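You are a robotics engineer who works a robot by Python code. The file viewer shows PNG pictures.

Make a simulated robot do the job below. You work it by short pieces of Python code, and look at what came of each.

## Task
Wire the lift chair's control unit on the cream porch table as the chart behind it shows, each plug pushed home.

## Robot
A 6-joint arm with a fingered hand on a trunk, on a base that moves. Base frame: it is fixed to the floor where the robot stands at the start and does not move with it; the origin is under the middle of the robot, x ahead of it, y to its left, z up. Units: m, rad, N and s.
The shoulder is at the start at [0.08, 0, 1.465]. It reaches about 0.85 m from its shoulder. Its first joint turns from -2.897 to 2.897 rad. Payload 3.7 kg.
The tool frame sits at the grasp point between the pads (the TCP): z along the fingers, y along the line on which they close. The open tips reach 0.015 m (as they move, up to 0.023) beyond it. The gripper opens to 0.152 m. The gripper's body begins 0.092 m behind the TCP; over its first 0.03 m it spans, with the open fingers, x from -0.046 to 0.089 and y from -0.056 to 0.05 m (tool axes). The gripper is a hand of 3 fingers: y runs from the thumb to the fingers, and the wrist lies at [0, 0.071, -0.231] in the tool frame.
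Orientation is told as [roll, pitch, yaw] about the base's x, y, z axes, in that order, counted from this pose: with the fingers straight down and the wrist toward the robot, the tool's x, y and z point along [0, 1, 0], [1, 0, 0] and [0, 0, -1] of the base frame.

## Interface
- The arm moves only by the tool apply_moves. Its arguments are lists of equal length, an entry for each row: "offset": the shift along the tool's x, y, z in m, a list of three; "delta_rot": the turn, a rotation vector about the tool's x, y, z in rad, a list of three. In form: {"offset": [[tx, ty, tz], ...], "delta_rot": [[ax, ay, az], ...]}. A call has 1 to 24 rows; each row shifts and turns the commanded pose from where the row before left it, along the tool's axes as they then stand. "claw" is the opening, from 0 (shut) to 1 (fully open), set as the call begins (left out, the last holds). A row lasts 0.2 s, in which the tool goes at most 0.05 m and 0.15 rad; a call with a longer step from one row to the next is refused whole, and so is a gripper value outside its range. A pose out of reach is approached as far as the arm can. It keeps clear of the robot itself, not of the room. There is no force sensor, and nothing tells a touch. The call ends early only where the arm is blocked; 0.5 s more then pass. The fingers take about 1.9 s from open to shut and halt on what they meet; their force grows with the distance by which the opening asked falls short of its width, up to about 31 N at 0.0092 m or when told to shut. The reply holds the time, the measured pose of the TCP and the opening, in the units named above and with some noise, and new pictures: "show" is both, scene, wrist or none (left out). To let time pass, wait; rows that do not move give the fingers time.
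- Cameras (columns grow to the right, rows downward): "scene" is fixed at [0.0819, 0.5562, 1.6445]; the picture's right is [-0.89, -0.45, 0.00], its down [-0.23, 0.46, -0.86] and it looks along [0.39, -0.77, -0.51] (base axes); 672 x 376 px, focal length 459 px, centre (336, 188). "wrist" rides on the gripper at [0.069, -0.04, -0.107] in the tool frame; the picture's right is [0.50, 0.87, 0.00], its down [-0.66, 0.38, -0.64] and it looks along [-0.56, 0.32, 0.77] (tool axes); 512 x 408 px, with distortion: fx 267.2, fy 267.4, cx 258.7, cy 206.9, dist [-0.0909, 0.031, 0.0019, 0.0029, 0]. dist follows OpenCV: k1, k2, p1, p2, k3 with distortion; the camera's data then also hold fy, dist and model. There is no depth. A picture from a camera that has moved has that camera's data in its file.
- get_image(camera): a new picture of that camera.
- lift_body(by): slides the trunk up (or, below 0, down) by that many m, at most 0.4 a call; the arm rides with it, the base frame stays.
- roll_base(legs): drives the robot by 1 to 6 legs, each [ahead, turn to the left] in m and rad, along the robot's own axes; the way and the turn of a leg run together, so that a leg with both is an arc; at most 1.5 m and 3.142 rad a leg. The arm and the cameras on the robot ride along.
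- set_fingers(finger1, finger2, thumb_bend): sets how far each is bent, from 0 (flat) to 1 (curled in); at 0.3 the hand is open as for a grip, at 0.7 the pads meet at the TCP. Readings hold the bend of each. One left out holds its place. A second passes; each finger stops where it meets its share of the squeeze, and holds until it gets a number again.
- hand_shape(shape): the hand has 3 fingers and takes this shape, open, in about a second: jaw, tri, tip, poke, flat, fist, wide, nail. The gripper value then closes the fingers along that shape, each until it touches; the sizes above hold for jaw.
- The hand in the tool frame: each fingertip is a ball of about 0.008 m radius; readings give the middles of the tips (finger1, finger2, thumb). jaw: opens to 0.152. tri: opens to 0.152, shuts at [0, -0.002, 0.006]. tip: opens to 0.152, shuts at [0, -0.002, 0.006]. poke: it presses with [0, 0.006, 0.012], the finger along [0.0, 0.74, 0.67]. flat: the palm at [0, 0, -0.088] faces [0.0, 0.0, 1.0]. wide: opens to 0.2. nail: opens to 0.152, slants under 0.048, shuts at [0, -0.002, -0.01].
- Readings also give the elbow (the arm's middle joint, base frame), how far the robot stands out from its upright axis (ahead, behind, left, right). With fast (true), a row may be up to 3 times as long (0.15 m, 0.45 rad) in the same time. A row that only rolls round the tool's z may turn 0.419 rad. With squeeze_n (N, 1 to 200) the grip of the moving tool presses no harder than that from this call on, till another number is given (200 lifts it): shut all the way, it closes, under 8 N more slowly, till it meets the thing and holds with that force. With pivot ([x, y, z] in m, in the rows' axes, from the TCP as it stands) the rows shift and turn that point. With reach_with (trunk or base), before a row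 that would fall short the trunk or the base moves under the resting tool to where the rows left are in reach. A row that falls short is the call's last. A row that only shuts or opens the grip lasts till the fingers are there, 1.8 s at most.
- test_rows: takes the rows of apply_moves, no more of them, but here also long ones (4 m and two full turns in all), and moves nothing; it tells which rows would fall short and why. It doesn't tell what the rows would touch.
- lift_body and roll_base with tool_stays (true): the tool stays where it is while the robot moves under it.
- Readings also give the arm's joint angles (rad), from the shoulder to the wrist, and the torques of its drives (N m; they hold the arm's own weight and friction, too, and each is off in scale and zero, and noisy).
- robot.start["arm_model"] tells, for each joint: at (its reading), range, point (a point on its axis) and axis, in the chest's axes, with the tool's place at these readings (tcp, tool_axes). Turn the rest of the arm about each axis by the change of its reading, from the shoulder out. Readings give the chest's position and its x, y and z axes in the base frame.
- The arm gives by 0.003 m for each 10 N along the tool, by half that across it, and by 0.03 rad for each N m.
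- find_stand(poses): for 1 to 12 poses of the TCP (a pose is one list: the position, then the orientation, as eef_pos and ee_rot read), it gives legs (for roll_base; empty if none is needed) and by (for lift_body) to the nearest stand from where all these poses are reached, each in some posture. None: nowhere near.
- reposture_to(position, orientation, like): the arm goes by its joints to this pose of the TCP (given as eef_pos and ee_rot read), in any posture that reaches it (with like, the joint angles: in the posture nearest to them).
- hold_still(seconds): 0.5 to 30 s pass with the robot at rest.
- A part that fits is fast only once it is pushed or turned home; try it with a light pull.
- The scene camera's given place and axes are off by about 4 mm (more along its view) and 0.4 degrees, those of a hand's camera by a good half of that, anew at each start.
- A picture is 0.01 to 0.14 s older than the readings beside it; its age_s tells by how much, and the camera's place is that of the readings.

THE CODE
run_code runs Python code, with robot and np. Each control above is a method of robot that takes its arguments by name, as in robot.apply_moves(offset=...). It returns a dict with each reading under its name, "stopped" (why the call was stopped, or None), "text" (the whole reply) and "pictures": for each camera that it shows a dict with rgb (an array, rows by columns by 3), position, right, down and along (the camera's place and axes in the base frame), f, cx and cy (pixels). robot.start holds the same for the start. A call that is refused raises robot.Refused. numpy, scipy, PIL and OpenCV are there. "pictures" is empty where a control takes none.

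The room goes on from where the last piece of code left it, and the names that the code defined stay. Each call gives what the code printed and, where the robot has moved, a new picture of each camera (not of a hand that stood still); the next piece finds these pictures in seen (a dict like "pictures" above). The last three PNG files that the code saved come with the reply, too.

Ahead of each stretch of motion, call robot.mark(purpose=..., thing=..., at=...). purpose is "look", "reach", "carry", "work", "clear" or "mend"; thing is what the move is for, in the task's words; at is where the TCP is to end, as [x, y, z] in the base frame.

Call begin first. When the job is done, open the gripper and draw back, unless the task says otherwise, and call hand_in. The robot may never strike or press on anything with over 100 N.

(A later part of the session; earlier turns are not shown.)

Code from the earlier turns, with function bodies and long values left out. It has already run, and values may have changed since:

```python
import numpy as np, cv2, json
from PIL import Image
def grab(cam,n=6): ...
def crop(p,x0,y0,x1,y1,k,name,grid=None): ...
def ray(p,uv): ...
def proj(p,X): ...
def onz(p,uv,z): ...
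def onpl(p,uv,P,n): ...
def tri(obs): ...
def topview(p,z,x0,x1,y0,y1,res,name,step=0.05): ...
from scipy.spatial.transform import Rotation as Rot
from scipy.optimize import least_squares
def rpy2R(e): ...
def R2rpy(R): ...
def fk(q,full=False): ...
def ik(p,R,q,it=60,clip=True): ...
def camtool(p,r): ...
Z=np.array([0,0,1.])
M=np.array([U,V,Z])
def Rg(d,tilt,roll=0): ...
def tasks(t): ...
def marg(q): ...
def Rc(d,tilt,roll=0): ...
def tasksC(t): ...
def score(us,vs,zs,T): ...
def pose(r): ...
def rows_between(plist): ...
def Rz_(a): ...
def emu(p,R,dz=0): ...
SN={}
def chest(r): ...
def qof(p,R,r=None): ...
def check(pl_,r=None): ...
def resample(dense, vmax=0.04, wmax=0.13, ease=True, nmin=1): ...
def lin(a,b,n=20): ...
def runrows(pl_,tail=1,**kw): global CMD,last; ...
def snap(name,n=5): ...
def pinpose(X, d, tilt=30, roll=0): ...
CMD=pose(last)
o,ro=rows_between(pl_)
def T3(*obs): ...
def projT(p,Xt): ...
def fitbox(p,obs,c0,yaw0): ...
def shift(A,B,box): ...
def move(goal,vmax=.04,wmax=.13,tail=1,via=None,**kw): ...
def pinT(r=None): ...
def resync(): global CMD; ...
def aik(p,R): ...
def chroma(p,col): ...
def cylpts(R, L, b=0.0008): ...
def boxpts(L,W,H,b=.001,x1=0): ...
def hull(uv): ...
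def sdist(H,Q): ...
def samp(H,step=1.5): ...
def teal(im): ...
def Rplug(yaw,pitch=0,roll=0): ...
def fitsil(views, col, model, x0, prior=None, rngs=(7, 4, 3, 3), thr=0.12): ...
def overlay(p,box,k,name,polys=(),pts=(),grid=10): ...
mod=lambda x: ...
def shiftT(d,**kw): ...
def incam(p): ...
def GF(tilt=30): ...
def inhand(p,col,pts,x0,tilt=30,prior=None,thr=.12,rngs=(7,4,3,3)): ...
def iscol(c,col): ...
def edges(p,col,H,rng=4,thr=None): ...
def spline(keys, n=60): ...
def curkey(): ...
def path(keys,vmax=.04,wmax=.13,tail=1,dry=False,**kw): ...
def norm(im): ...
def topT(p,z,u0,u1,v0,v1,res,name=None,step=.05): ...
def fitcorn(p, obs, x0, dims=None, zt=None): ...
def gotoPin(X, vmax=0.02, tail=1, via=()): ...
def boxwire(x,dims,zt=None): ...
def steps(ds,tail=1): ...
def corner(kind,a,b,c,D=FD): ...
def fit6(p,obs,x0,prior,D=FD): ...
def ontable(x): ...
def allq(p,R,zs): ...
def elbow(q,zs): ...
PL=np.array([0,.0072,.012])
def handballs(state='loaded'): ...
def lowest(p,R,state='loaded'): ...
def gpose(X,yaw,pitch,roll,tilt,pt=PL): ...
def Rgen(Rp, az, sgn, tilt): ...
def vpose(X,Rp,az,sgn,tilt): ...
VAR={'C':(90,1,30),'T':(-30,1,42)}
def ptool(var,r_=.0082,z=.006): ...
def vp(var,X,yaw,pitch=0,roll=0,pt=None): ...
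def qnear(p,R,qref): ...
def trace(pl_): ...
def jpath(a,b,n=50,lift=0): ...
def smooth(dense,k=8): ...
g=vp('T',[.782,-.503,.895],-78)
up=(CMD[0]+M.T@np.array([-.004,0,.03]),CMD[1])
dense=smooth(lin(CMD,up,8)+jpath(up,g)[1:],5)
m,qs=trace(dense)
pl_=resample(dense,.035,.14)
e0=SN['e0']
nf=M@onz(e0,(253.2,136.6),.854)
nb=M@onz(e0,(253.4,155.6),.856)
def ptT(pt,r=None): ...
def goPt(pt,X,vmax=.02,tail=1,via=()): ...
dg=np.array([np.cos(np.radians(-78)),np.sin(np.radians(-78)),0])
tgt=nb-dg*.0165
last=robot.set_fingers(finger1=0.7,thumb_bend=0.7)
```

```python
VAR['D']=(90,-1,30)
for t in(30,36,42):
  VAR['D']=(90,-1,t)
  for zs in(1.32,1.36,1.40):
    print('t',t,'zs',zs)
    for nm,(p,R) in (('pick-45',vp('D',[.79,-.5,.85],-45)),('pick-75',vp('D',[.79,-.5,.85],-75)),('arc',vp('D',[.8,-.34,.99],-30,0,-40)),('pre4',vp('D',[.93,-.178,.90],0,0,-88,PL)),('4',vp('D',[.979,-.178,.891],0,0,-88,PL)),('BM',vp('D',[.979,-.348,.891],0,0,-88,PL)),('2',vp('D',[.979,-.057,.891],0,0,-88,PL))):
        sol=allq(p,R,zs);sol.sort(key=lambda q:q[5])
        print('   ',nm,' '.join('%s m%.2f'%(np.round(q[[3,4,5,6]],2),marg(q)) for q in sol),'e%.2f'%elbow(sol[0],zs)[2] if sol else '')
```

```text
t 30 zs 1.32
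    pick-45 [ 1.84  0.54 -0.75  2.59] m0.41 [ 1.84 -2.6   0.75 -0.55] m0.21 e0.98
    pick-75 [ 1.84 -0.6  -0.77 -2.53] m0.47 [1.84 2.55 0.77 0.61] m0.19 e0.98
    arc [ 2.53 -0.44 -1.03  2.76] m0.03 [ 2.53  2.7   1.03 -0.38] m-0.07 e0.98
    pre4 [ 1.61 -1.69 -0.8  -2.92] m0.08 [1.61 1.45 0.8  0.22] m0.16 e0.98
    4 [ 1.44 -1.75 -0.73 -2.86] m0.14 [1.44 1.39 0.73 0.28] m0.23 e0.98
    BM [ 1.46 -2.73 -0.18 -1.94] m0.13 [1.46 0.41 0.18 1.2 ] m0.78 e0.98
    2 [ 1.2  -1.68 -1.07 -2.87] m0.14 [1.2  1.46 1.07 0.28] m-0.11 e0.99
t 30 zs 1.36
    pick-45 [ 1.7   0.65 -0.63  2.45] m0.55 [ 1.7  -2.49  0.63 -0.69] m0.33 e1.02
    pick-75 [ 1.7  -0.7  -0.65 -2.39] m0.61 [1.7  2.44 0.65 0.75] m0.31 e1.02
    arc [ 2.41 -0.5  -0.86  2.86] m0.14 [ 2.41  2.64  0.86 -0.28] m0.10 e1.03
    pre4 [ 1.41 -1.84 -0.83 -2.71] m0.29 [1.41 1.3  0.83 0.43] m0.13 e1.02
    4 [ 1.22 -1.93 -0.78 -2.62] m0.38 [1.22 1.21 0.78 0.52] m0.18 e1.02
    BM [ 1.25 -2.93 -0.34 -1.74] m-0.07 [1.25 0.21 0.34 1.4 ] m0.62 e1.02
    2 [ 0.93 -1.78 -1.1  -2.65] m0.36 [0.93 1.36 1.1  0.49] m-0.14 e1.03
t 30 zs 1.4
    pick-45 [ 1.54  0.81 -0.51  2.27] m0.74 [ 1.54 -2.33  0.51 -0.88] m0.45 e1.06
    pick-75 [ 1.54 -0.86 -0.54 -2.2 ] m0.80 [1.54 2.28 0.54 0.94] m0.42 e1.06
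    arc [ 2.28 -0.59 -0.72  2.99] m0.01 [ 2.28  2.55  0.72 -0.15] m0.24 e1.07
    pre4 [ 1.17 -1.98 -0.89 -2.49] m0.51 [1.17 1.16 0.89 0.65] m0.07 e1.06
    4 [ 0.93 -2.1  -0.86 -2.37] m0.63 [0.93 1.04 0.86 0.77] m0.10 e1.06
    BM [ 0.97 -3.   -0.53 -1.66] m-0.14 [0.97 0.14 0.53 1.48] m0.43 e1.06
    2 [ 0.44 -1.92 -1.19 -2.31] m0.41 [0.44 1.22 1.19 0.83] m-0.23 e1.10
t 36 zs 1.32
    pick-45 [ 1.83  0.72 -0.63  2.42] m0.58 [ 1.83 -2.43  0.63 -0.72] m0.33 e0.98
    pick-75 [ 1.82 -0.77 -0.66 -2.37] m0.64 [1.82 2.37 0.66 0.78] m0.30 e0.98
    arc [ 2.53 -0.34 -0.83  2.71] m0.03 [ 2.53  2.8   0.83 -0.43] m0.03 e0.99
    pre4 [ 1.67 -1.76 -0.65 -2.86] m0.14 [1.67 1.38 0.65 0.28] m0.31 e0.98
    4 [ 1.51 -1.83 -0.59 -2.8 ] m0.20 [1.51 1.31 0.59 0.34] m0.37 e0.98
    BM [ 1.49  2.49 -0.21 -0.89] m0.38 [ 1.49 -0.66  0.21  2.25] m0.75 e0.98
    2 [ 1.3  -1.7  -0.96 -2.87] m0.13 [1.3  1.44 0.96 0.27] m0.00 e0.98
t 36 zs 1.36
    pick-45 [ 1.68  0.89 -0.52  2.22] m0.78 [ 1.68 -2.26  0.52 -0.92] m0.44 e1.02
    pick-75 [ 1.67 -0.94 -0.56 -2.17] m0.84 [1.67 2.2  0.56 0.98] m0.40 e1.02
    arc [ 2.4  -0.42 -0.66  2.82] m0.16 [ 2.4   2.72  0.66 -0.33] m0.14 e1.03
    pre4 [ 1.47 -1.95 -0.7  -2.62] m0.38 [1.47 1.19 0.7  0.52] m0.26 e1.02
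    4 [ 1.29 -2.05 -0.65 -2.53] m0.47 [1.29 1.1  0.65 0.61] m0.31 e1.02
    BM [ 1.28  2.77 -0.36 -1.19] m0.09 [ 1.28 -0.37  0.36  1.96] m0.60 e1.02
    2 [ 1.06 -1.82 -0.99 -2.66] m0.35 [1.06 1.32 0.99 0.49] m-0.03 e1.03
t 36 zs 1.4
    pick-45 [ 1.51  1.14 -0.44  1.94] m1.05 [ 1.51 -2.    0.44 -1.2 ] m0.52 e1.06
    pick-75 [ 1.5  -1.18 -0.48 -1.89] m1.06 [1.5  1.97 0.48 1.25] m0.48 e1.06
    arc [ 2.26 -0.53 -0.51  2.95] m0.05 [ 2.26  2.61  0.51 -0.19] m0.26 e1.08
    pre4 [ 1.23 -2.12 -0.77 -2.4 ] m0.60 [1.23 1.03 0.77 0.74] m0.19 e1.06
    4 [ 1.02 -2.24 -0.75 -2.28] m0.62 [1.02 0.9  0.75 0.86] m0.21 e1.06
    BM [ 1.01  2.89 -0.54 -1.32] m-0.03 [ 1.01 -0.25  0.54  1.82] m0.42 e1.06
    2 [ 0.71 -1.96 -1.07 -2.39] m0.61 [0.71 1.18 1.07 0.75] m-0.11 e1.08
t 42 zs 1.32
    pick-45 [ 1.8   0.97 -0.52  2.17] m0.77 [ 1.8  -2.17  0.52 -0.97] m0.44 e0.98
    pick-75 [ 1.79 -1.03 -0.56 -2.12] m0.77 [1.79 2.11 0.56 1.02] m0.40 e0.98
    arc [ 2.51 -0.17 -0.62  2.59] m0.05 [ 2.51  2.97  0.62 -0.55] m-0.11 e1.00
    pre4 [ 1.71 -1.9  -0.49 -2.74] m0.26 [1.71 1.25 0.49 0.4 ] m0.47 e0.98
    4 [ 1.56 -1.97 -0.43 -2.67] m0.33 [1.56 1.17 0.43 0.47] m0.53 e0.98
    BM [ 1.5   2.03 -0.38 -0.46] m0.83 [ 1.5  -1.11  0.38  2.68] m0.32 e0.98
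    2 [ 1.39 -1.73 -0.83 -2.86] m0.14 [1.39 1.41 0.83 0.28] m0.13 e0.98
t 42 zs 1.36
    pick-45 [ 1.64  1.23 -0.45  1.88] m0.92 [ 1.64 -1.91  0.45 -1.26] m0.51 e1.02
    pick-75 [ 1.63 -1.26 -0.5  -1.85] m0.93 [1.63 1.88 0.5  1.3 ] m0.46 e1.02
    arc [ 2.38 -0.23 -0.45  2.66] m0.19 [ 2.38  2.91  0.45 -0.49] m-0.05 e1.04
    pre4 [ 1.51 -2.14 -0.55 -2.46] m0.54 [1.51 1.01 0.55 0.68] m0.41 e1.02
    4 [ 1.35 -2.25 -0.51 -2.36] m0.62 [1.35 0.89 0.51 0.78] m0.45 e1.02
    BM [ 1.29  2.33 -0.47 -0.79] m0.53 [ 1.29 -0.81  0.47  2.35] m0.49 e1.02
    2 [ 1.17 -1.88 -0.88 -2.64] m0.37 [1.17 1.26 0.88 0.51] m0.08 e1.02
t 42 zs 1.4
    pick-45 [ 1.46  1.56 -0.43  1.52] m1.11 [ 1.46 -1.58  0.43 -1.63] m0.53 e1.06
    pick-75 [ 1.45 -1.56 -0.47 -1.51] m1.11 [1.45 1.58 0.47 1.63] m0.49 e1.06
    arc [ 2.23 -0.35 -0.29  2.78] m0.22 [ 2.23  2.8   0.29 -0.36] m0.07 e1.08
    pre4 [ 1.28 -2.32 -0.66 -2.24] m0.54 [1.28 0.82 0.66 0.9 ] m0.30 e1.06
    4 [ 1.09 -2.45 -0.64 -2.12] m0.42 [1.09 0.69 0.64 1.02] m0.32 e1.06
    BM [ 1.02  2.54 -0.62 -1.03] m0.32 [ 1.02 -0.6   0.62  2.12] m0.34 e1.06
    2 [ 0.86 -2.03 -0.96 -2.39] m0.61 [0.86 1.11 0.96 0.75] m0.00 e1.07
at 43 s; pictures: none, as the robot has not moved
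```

```python
pc=np.array([.010,.008,.002])  # about the plug's place in the hand
X=ptT(pc);print(X)
Rn=Rz_(np.radians(-45))@CMD[1];g=(CMD[0]+CMD[1]@pc+M.T@np.array([-.012,.005,0])-Rn@pc,Rn)
dense=[((CMD[0]+CMD[1]@pc)*(1-t)+(g[0]+Rn@pc)*t-Rz_(np.radians(-45*t))@CMD[1]@pc,Rz_(np.radians(-45*t))@CMD[1]) for t in np.linspace(0,1,20)]
m,qs=trace(dense);print(m,qs[0],qs[-1]);assert m>.1
robot.mark(purpose='mend',thing='green lead plug: set it down to grip anew',at=(g[0]-Z*.033).tolist())
runrows(resample(dense,.03,.13),tail=0)
def lift(by,stay=False):
    global last,CMD
    z0=last['trunk travel left (down, up)'][1]
    last=robot.lift_body(by=by,tool_stays=True) if stay else robot.lift_body(by=by)
    if not stay: CMD=(CMD[0]+Z*by,CMD[1])
    print('trunk',last['trunk travel left (down, up)'],last['chest position'],last['stopped'],'err',np.round(M@(pose(last)[0]-CMD[0])*1e3,1))
lift(-.033)
last=robot.set_fingers(finger1=0.58,thumb_bend=0.55);print(last['bend'],last['fingertips'])
snap('f0');crop(SN['f0'],0,0,512,408,2,'a.png',20)
```

```text
[ 0.7742 -0.4948  0.8866]
-0.09526176903754457 [ 0.5182 -0.056   0.      1.4134  1.0581 -0.3265  1.3284] [0.1498 0.1939 0.     1.1041 1.8152 0.81   0.9392]
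Traceback (most recent call last):
  File "code46", line 5, in <module>
    m,qs=trace(dense);print(m,qs[0],qs[-1]);assert m>.1
                                                   ^^^^
AssertionError
at 43 s; pictures: none, as the robot has not moved
```

```python
def lift(by,stay=False):
    global last,CMD
    last=robot.lift_body(by=by,tool_stays=True) if stay else robot.lift_body(by=by)
    if not stay: CMD=(CMD[0]+Z*by,CMD[1])
    print('trunk',last['trunk travel left (down, up)'],last['chest position'],last['stopped'],'err',np.round(M@(pose(last)[0]-CMD[0])*1e3,1))
robot.mark(purpose='mend',thing='green lead plug: set it down to grip anew',at=(CMD[0]-Z*.032).tolist())
lift(-.032)
last=robot.set_fingers(finger1=0.58,thumb_bend=0.55);print(last['bend'],last['fingertips'])
snap('f0');crop(SN['f0'],0,0,512,408,2,'a.png',20)
```

```text
trunk [-0.793, 0.047] [0.4475, -0.1821, 1.4338] None err [ 0.4 -1.5  0.9]
[0.57, 1.0, 0.38] [[0.0282, 0.0161, 0.0072], [0.0182, -0.0112, -0.0481], [0.0001, -0.0332, 0.0044]]
at 45 s; pictures: scene, wrist, a.png
```

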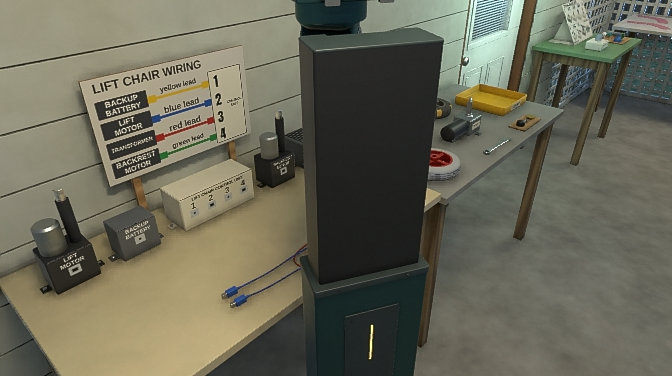

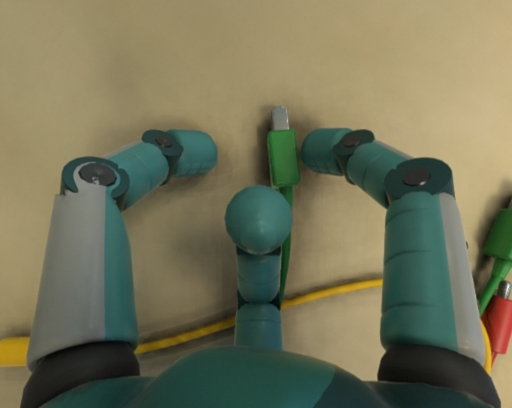

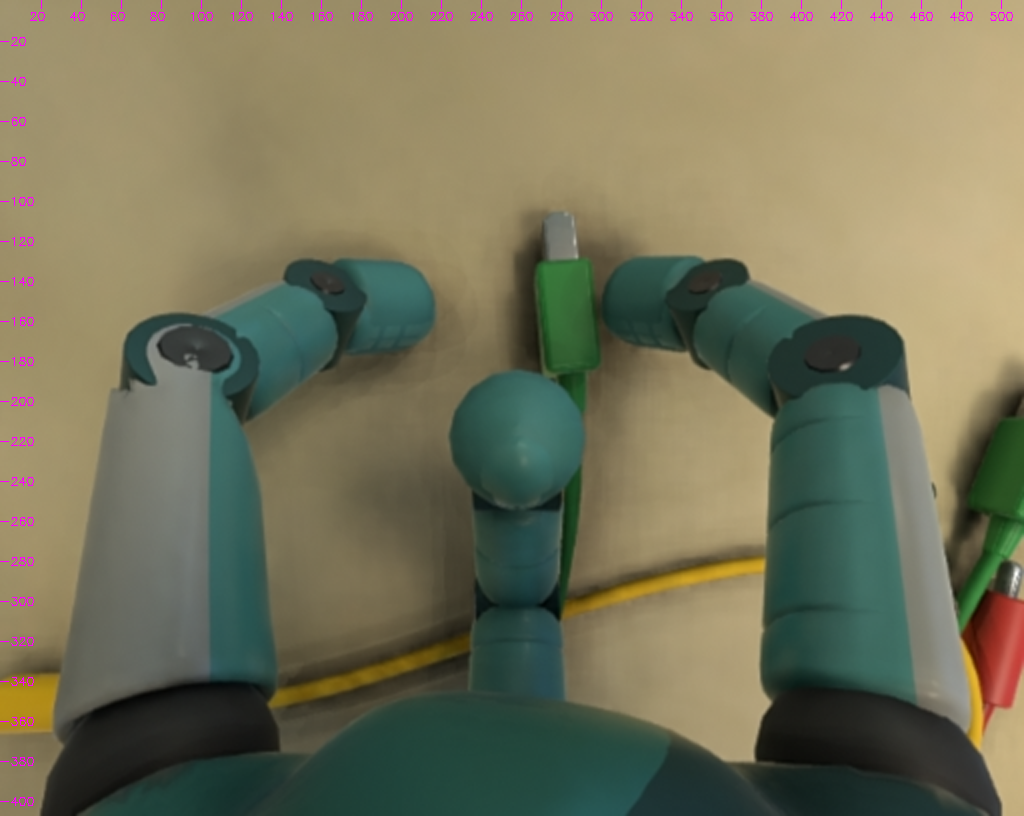

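```python
f0=SN['f0']
pf=M@onz(f0,(281.5,129.5),.856);pr=M@onz(f0,(284.5,185.3),.856);yawg=np.degrees(np.arctan2(*(pf-pr)[1::-1]));print(pf,pr,yawg,np.linalg.norm(pf-pr))
VAR['D']=(90,-1,38)
dg=(pf-pr)/np.linalg.norm(pf-pr);tg=pf-dg*.0175;tg[2]=.8515+.046
g=vp('D',tg,yawg)
up=(CMD[0]+Z*.035,CMD[1])
dense=smooth(lin(CMD,up,12)+jpath(up,g,lift=.005)[1:],5)
m,qs=trace(dense);print(m,qs[0],qs[-1],np.abs(qs[:,5]).min());pl_=resample(dense,.035,.13)
print([np.round(M@p,3).tolist() for p,R in pl_[::2]],len(pl_))
o,ro=rows_between(pl_);print(robot.test_rows(offset=o,delta_rot=ro)['text'])
print(np.round(trace(pl_)[1][:,4:],2).T)
```

```text
[ 0.7798 -0.5218  0.856 ] [ 0.7727 -0.4952  0.856 ] -75.05609792390638 0.027515624475264337
0.9655982592104992 [ 0.5194 -0.0556  0.      1.4075  1.0739 -0.3248  1.3113] [ 0.388  -0.042   0.      1.571  -1.1613 -0.4423 -1.9276] 0.32480239960048873
[[0.784, -0.487, 0.852], [0.78, -0.493, 0.887], [0.772, -0.507, 0.908], [0.768, -0.52, 0.926], [0.768, -0.529, 0.944], [0.772, -0.536, 0.963], [0.78, -0.539, 0.981], [0.791, -0.539, 0.996], [0.804, -0.535, 1.008], [0.819, -0.529, 1.016], [0.834, -0.521, 1.019], [0.848, -0.512, 1.017], [0.86, -0.502, 1.011], [0.869, -0.493, 1.0], [0.873, -0.486, 0.986], [0.874, -0.48, 0.97], [0.869, -0.477, 0.954], [0.86, -0.477, 0.938], [0.847, -0.479, 0.925], [0.83, -0.484, 0.915], [0.812, -0.491, 0.908], [0.791, -0.5, 0.905], [0.776, -0.508, 0.907]] 45
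Traceback (most recent call last):
  File "code48", line 10, in <module>
    o,ro=rows_between(pl_);print(robot.test_rows(offset=o,delta_rot=ro)['text'])
                                 ~~~~~~~~~~~~~~~^^^^^^^^^^^^^^^^^^^^^^^
Refused: offset must be a list of 1 to 24 entries
at 45 s; pictures: none, as the robot has not moved
```

```python
def qbranch(p,R,sg):
    c,A=chest(last);s_=[x for x in aik(A.T@(p-c),A.T@R) if x[5]*sg>0];return s_[0] if s_ else None
def jline(qa,qb,n=30):
    c,A=chest(last);o=[]
    for t in np.linspace(0,1,n):
        p,R=fk(qa+(qb-qa)*t);o.append((c+A@p,A@R))
    return o
up=(CMD[0]+Z*.04,CMD[1])
qa=qbranch(*up,-1);qb=qbranch(*g,1);print(qa,qb)
J=jline(qa,qb);print([np.round(M@p,3).tolist() for p,R in J[::5]],min(lowest(p,R,'open')['f'] for p,R in J))
robot.mark(purpose='reach',thing='green lead plug',at=g[0].tolist())
runrows(resample(lin(CMD,up),.02),tail=0,claw=.2)
def repos(g,q):
    global last,CMD
    last=robot.reposture_to(position=g[0].tolist(),orientation=R2rpy(g[1]).tolist(),like=[float(x) for x in q]);CMD=g
    p,R=pose(last);print('t',last['t'],last['stopped'],'err',np.round(M@(p-g[0])*1e3,1),np.round(np.degrees(Rot.from_matrix(R@g[1].T).magnitude()),2),last['joint angles'],last['trunk travel left (down, up)'])
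repos(g,qb)
last=robot.set_fingers(thumb_bend=1.0);print(last['bend'],last['fingertips'])
snap('f1');crop(SN['f1'],0,0,512,408,3,'a.png',20)
```

```text
[ 0.5194 -0.0884  0.      1.5992  0.7518 -0.4233  1.6565] [ 0.388  -0.042   0.      1.571   1.9803  0.4423  1.214 ]
[[0.783, -0.487, 0.892], [0.8, -0.499, 0.917], [0.805, -0.51, 0.935], [0.801, -0.519, 0.944], [0.792, -0.522, 0.94], [0.782, -0.518, 0.926]] 0.016658224795258136
t 46.3 err mm(uvz) [-0.4 -2.  -0.7] rot deg [0.17 0.21 0.25] q [0.522, -0.082, 0.0, 1.597, 0.747, -0.433, 1.66]
t 49.0 None err [ 0.3 -0.   0.9] 0.23 [0.391, -0.044, 0.0, 1.576, 1.997, 0.438, 1.196] [-0.793, 0.047]
[0.62, 0.62, 1.0] [[0.0197, 0.0106, 0.0064], [-0.0199, 0.0119, 0.0059], [0.0005, 0.0288, -0.0411]]
at 50 s; pictures: scene, wrist, a.png
```

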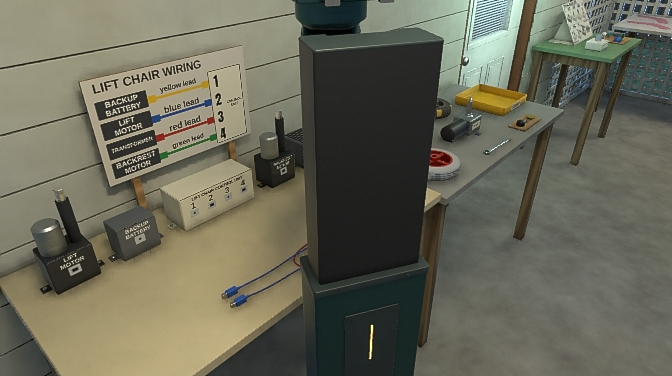

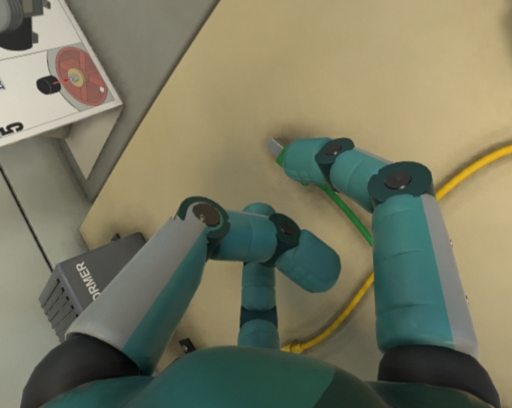

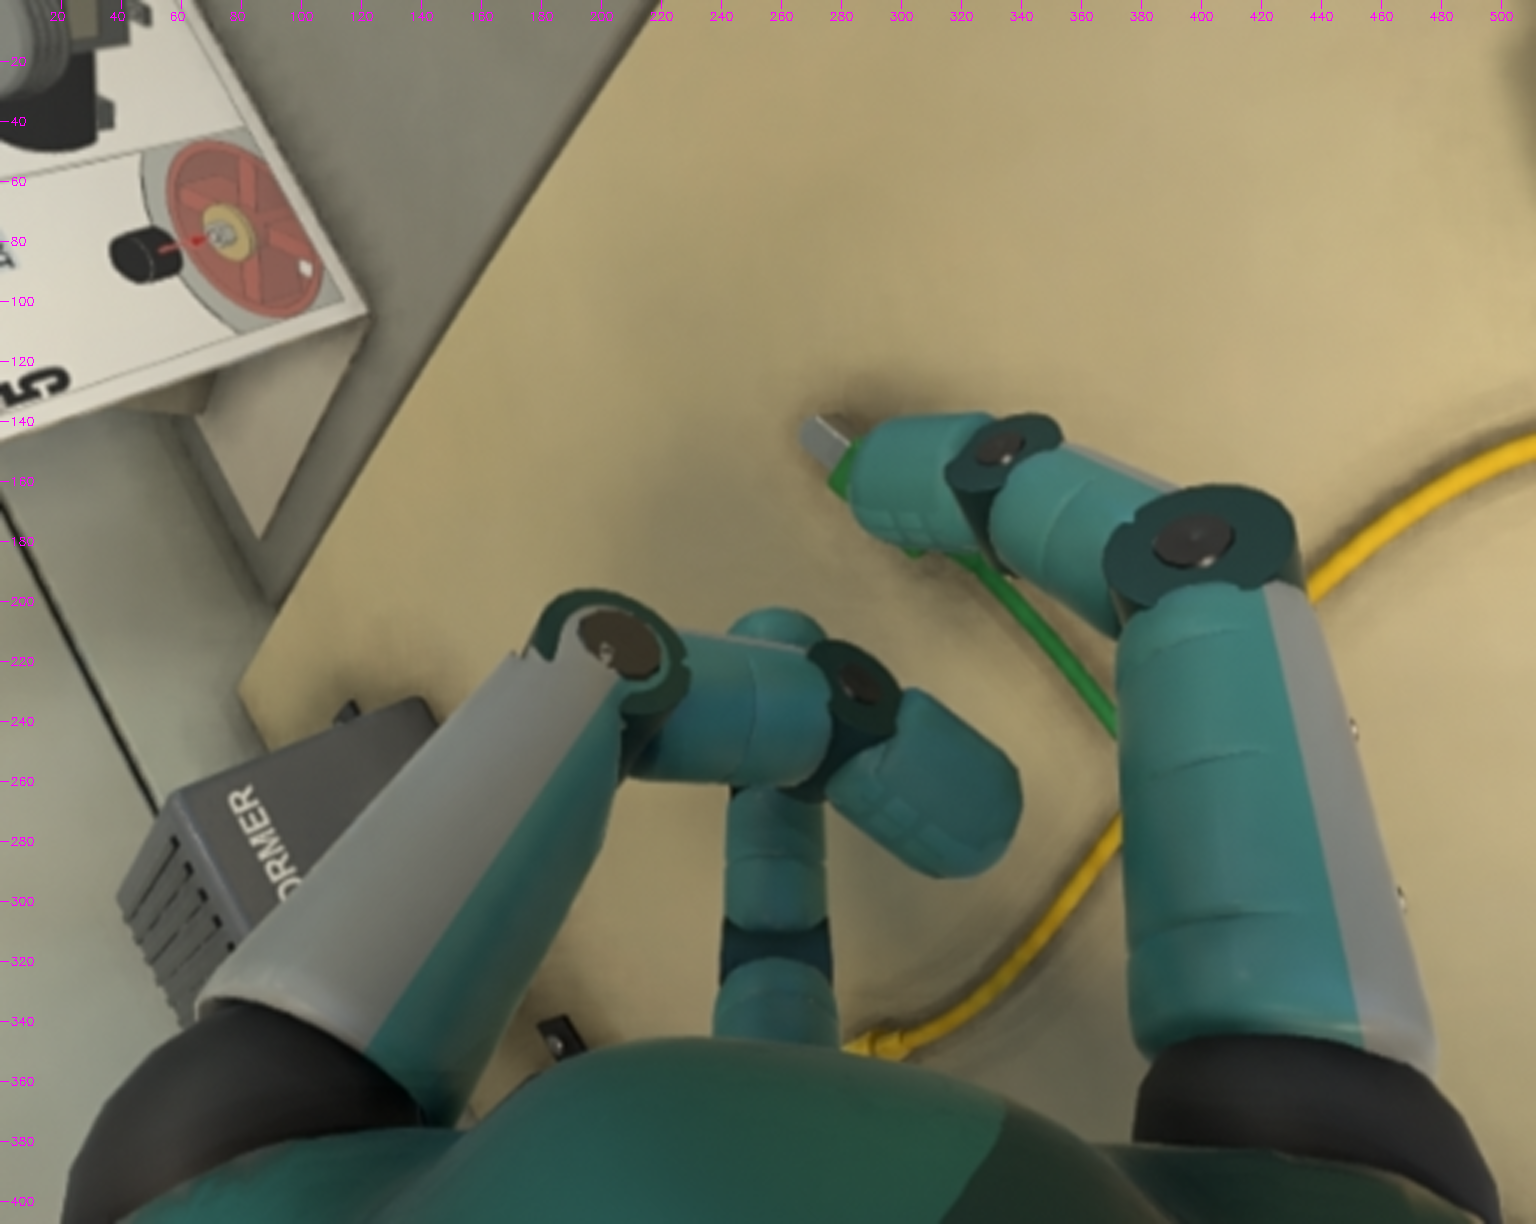

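```python
f1=SN['f1']
print(M@onz(f1,(268.5,143),.854),pf+dg*.0118,M@onz(f1,(280,154),.856),pf)
print(ptT(ptool('D')),tg)
lift(-.0455)
snap('f2');print(ptT(ptool('D')),last['joint torques'],last['fingertips'],last['joint angles'])
crop(SN['f2'],200,110,340,230,10,'a.png',10)
```

```text
[ 0.7834 -0.5389  0.854 ] [ 0.7829 -0.5332  0.856 ] [ 0.7796 -0.5274  0.856 ] [ 0.7798 -0.5218  0.856 ]
[ 0.7758 -0.505   0.8982] [ 0.7753 -0.5049  0.8975]
trunk [-0.748, 0.092] [0.4478, -0.1829, 1.3873] None err [-0.3  0.7  0.4]
[ 0.775  -0.5043  0.8524] [-0.48, 7.3, -1.94, 6.91, -0.73, -0.51, 0.04] [[0.0197, 0.0106, 0.0064], [-0.0199, 0.0119, 0.0059], [0.0003, 0.0297, -0.0398]] [0.391, -0.044, 0.0, 1.574, 1.993, 0.436, 1.197]
at 51 s; pictures: scene, wrist, a.png
```

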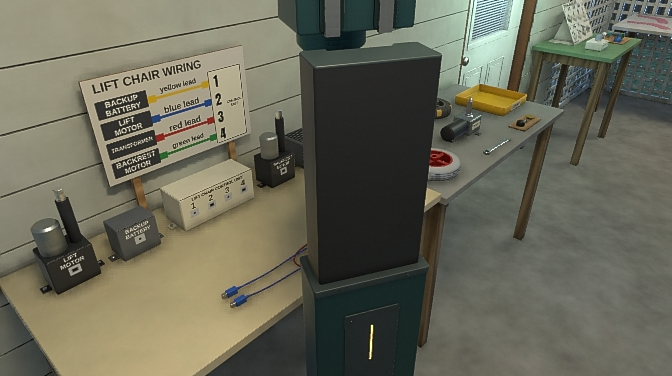

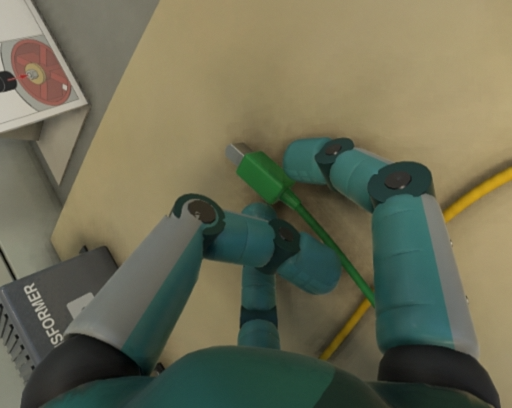

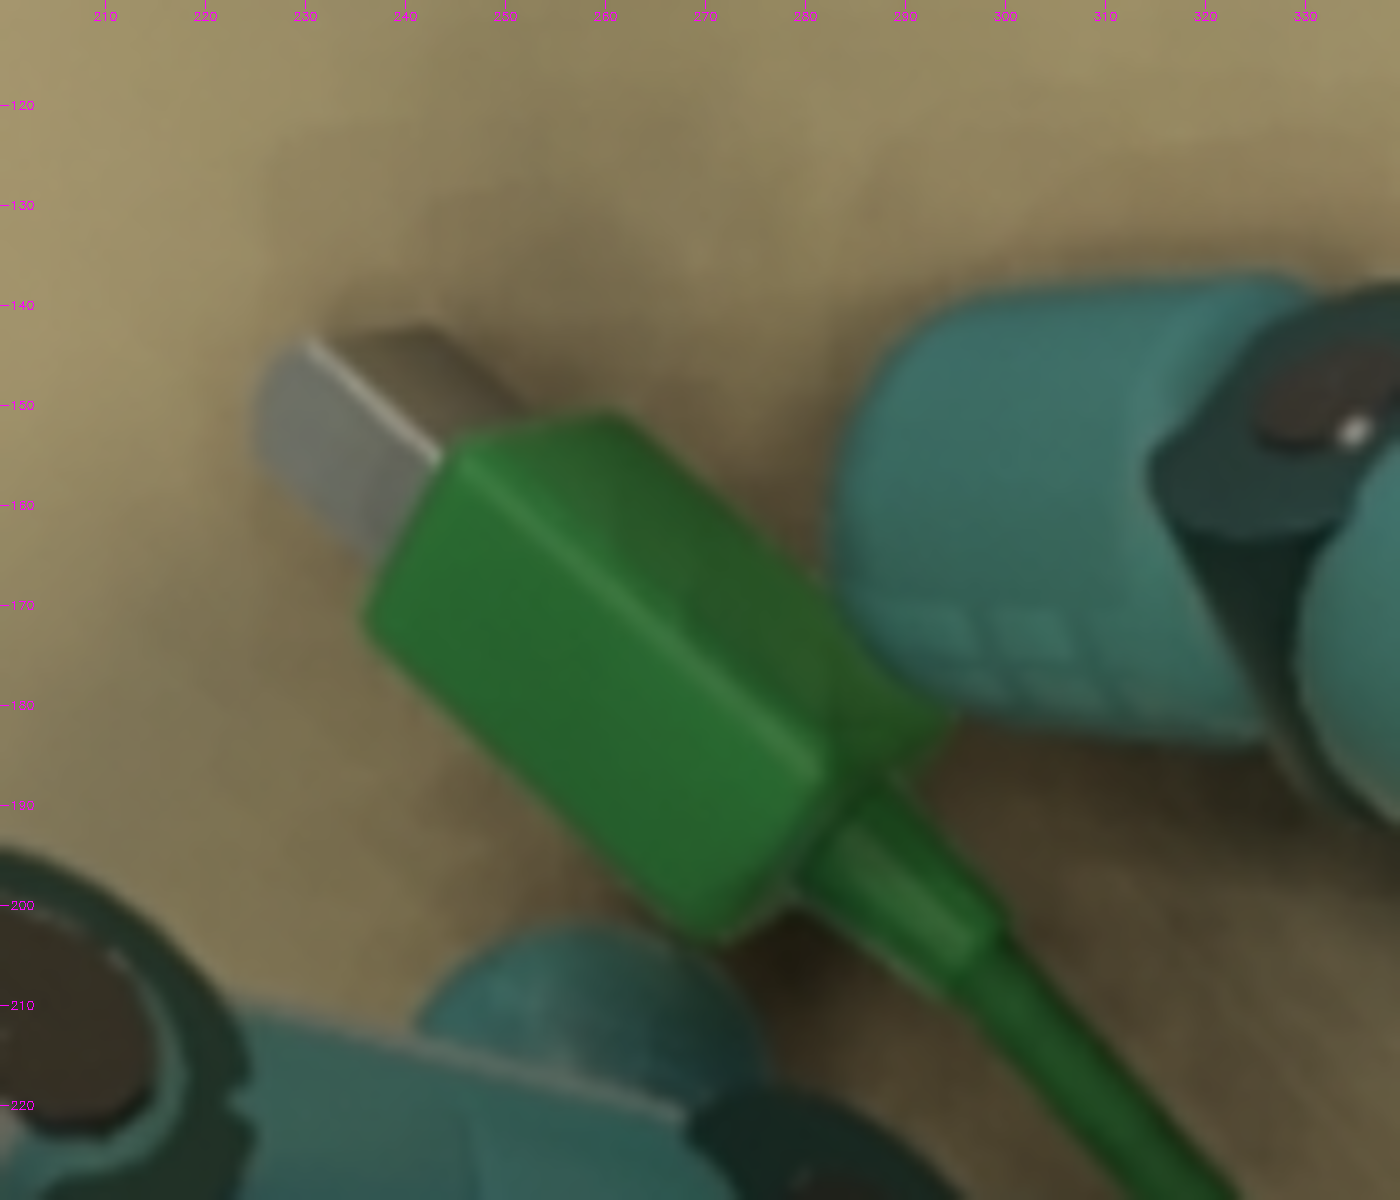

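```python
obs=[(('b',1,-1,1),(245.5,153.3)),(('b',1,1,1),(235,171.7)),(('b',-1,1,1),(270,205.3)),(('b',-1,-1,1),(283,186)),(('b',1,-1,-1),(261,149.7)),(('b',-1,-1,-1),(296,181))]
def fitdims(p,obs,zt):
    def f(x):
        return np.concatenate([projT(p,np.r_[x[0],x[1],zt+x[5]/2]+Rplug(x[2])@corner(*k,(x[3],x[4],x[5],.012,.0076,.012)))[0]-uv for k,uv in obs])
    o=least_squares(f,[.78,-.52,-1.3,.026,.012,.016]);return o.x,np.abs(o.fun).max()
for zt in(.838,.840,.842): print(zt,fitdims(SN['f2'],obs,zt))
x,_=fitdims(SN['f2'],obs,.840);rel=Rplug(x[2]).T@(ptT(ptool('D'))-np.r_[x[:2],.848]);print('pinch rel. front centre',rel*1e3,np.degrees(x[2]))
```

```text
0.838 (array([ 0.78  , -0.5289, -1.2662,  0.0273,  0.0133,  0.0155]), np.float64(0.5694376190365631))
0.84 (array([ 0.7787, -0.5284, -1.2662,  0.0269,  0.0131,  0.0152]), np.float64(0.569437645395908))
0.842 (array([ 0.7775, -0.5278, -1.2662,  0.0265,  0.0129,  0.015 ]), np.float64(0.5694376383747226))
pinch rel. front centre [-24.104    3.6773   4.4269] -72.54969597110505
at 51 s; pictures: none, as the robot has not moved
```

```python
d_=Rplug(x[2])@np.array([.0068,-.003,-.001]);steps([d_*.5,d_*.5],tail=1)
snap('f3',3);print(ptT(ptool('D')),last['joint torques'])
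last=robot.set_fingers(finger1=0.7,finger2=0.7)
print(last['bend'],last['fingertips'],last['joint torques'],ptT(ptool('D')))
snap('f4')
robot.mark(purpose='carry',thing='green lead plug to socket 4',at=(M.T@np.array([.975,-.178,.891])).tolist())
steps([[0,0,.008],[0,.002,.014],[0,.004,.012]],tail=1)
snap('f5');print(last['bend'],last['fingertips'],last['joint torques'])
Image.fromarray(np.hstack([cv2.resize(SN[n]['rgb'][120:225,215:315],None,fx=8,fy=8,interpolation=cv2.INTER_CUBIC) for n in('f4','f5')])).save('a.png')
```

```text
t 52.1 err mm(uvz) [0.4 0.2 0.1] rot deg [0.04 0.11 0.31] q [0.407, -0.028, 0.0, 1.553, 1.993, 0.421, 1.197]
[ 0.7748 -0.5121  0.8511] [-0.47, 6.15, -1.92, 6.74, -0.5, -0.25, -0.07]
[0.65, 0.65, 1.0] [[0.0144, 0.0083, 0.0088], [-0.0139, 0.008, 0.008], [0.0003, 0.0297, -0.0398]] [-0.52, 6.55, -1.88, 6.64, -0.67, -0.4, 0.05] [ 0.7743 -0.512   0.8517]
t 54.3 err mm(uvz) [0.5 0.6 0.3] rot deg [0.04 0.11 0.31] q [0.393, -0.054, 0.0, 1.714, 2.217, 0.503, 0.948]
[0.65, 0.65, 1.0] [[0.0144, 0.0083, 0.0088], [-0.0139, 0.008, 0.008], [0.0003, 0.0297, -0.0398]] [-0.44, 7.28, -1.93, 7.07, -0.76, -0.73, 0.05]
at 54 s; pictures: scene, wrist, a.png
```

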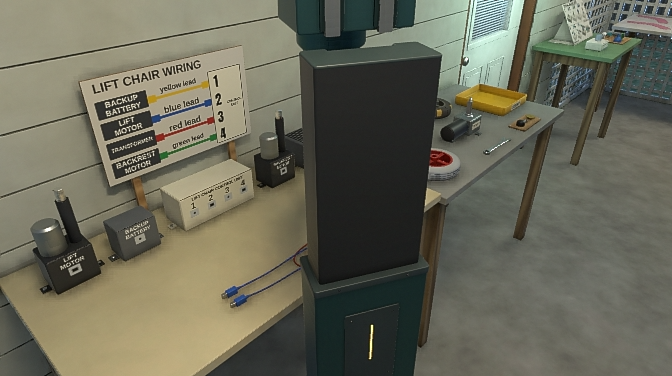

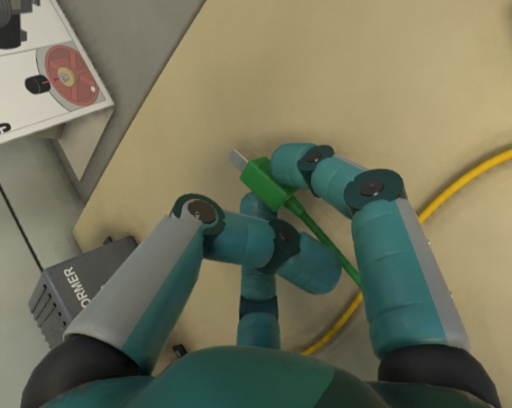

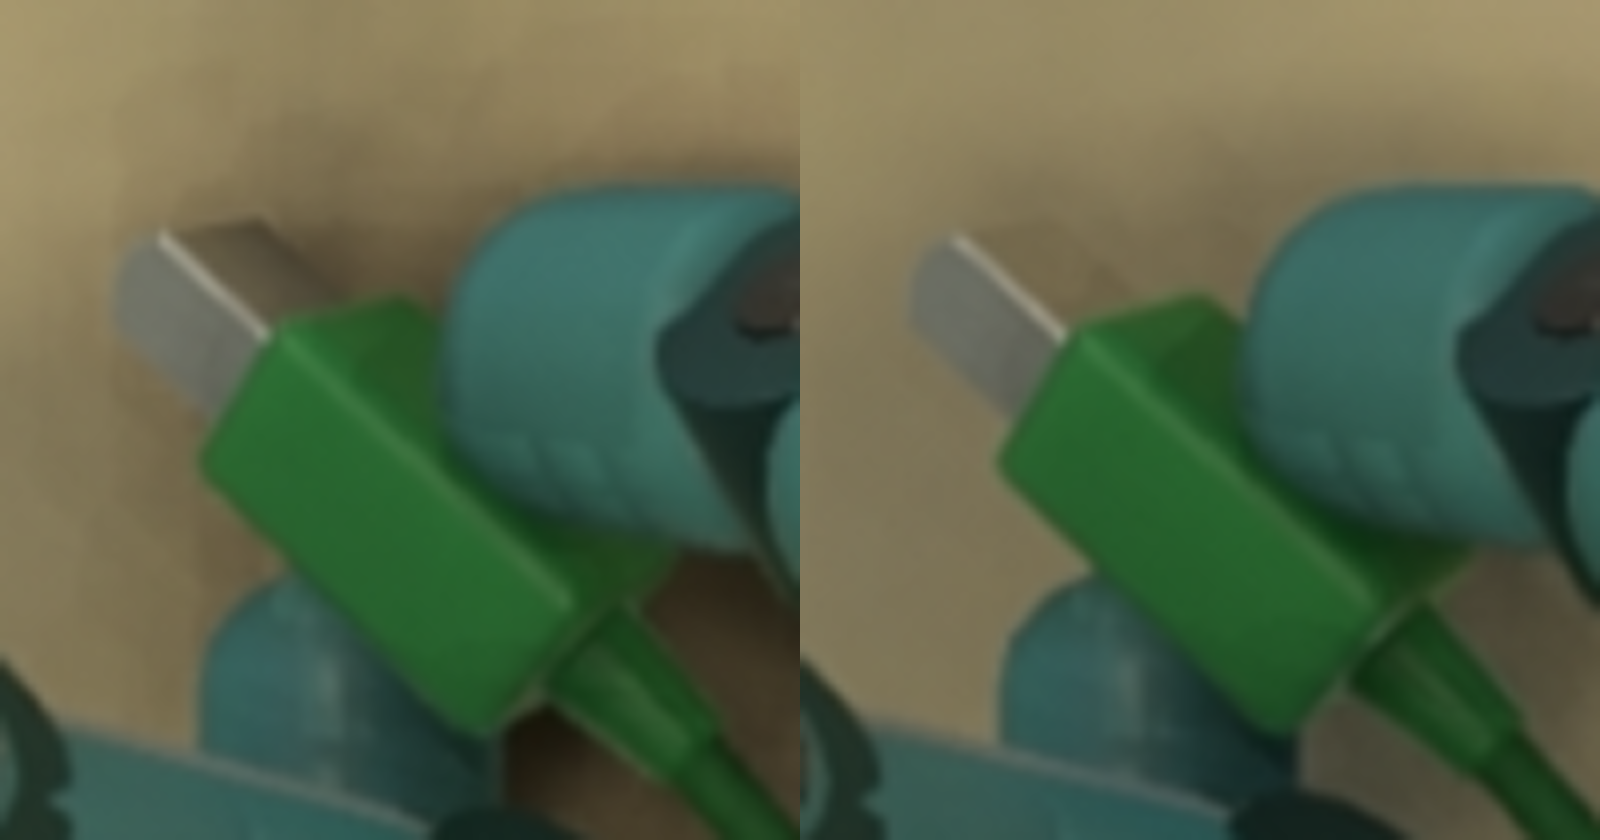

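```python
from scipy.interpolate import PchipInterpolator
PD=np.array([0,.008,.0084])
def keyof(var,pt):
    p,R=CMD;Rp=M@R@Rgen(np.eye(3),*VAR[var]).T;e=Rot.from_matrix(Rp).as_euler('ZYX',degrees=True)
    return np.r_[M@(p+R@pt),e[0],-e[1],e[2]]
def kpath(var,pt,keys,n=70):
    K=np.array([keyof(var,pt)]+[list(k) for k in keys],float)
    s_=np.r_[0,np.cumsum(np.linalg.norm(np.diff(K*[1,1,1,.003,.003,.003],axis=0),axis=1))]
    d=[vp(var,k[:3],*k[3:],pt=pt) for k in PchipInterpolator(s_,K)(np.linspace(0,s_[-1],n))];d[0]=CMD;return d
print(keyof('D',PD))
dense=kpath('D',PD,[(.80,-.47,.935,-66,0,-22),(.855,-.35,.975,-38,0,-58),(.895,-.23,.955,-10,0,-80),(.915,-.18,.925,0,0,-86)])
pl_=resample(dense,.035,.13);m,qs=trace(pl_);print(m,len(pl_));print(np.round(qs[:,[0,1,3,4,5,6]],2))
print([{k:round(v*1e3) for k,v in lowest(p,R,'near').items()} for p,R in pl_[::3]])
o,ro=rows_between(pl_);print(robot.test_rows(offset=o,delta_rot=ro)['text'])
for u in(.94,.96,.98): print(qbranch(*vp('D',[u,-.178,.891],0,0,-86,PD),1))
```

```text
[  0.7749  -0.5079   0.8832 -75.0561  -0.       0.    ]
0.1819272724818397 19
[[ 0.39 -0.05  1.71  2.21  0.5   0.96]
 [ 0.36 -0.05  1.74  2.22  0.54  0.89]
 [ 0.29 -0.05  1.79  2.23  0.61  0.76]
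 [ 0.22 -0.05  1.84  2.22  0.68  0.64]
 [ 0.15 -0.06  1.87  2.2   0.72  0.54]
 [ 0.07 -0.07  1.89  2.16  0.75  0.46]
 [-0.01 -0.08  1.91  2.13  0.77  0.38]
 [-0.09 -0.11  1.93  2.09  0.78  0.31]
 [-0.17 -0.13  1.94  2.05  0.78  0.26]
 [-0.25 -0.16  1.95  2.    0.77  0.21]
 [-0.34 -0.19  1.94  1.95  0.76  0.19]
 [-0.42 -0.22  1.93  1.88  0.75  0.18]
 [-0.5  -0.25  1.9   1.8   0.72  0.19]
 [-0.58 -0.28  1.87  1.71  0.7   0.22]
 [-0.66 -0.3   1.83  1.61  0.68  0.26]
 [-0.74 -0.31  1.78  1.5   0.66  0.32]
 [-0.81 -0.31  1.7   1.37  0.64  0.4 ]
 [-0.87 -0.29  1.59  1.23  0.65  0.52]
 [-0.89 -0.27  1.53  1.16  0.65  0.58]]
[{'f': 36, 'b': 93, 'c': 149}, {'f': 68, 'b': 129, 'c': 203}, {'f': 88, 'b': 146, 'c': 237}, {'f': 100, 'b': 145, 'c': 247}, {'f': 94, 'b': 123, 'c': 231}, {'f': 71, 'b': 88, 'c': 195}, {'f': 33, 'b': 40, 'c': 146}]
every row is in reach
fingertips at the last pose, as now bent (base frame): [[0.835, -0.414, 0.939], [0.836, -0.412, 0.911], [0.797, -0.377, 0.927]]
[-0.8541 -0.1506  0.      1.281   0.9844  0.6836  0.7857]
[-0.8239 -0.0962  0.      1.2284  0.9539  0.66    0.8081]
[-0.7984 -0.0393  0.      1.1684  0.922   0.6432  0.8346]
at 54 s; pictures: scene, wrist
```

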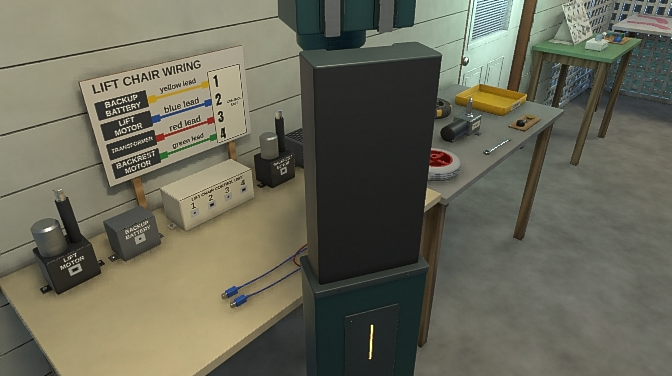

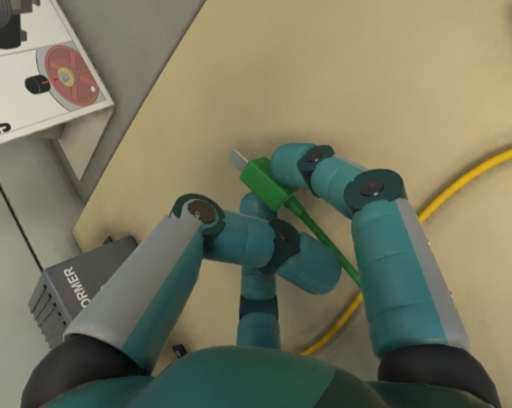

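```python
runrows(pl_,tail=2)
snap('g0');print(ptT(PD),last['fingertips'],last['joint torques'])
crop(SN['g0'],0,0,512,408,3,'a.png',20)
SS=grab('scene',5);crop(SS,150,100,330,300,6,'b.png',20)
```

```text
t 58.4 err mm(uvz) [ 1.   1.6 -0.1] rot deg [ 0.07 -0.02 -0.06] q [-0.887, -0.264, 0.0, 1.522, 1.157, 0.649, 0.581]
[ 0.916  -0.1784  0.9249] [[0.0144, 0.0083, 0.0088], [-0.0139, 0.008, 0.008], [0.0003, 0.0297, -0.0398]] [-0.09, 2.83, -1.9, 6.86, -0.9, 0.41, -0.22]
at 59 s; pictures: scene, wrist, a.png, b.png
```

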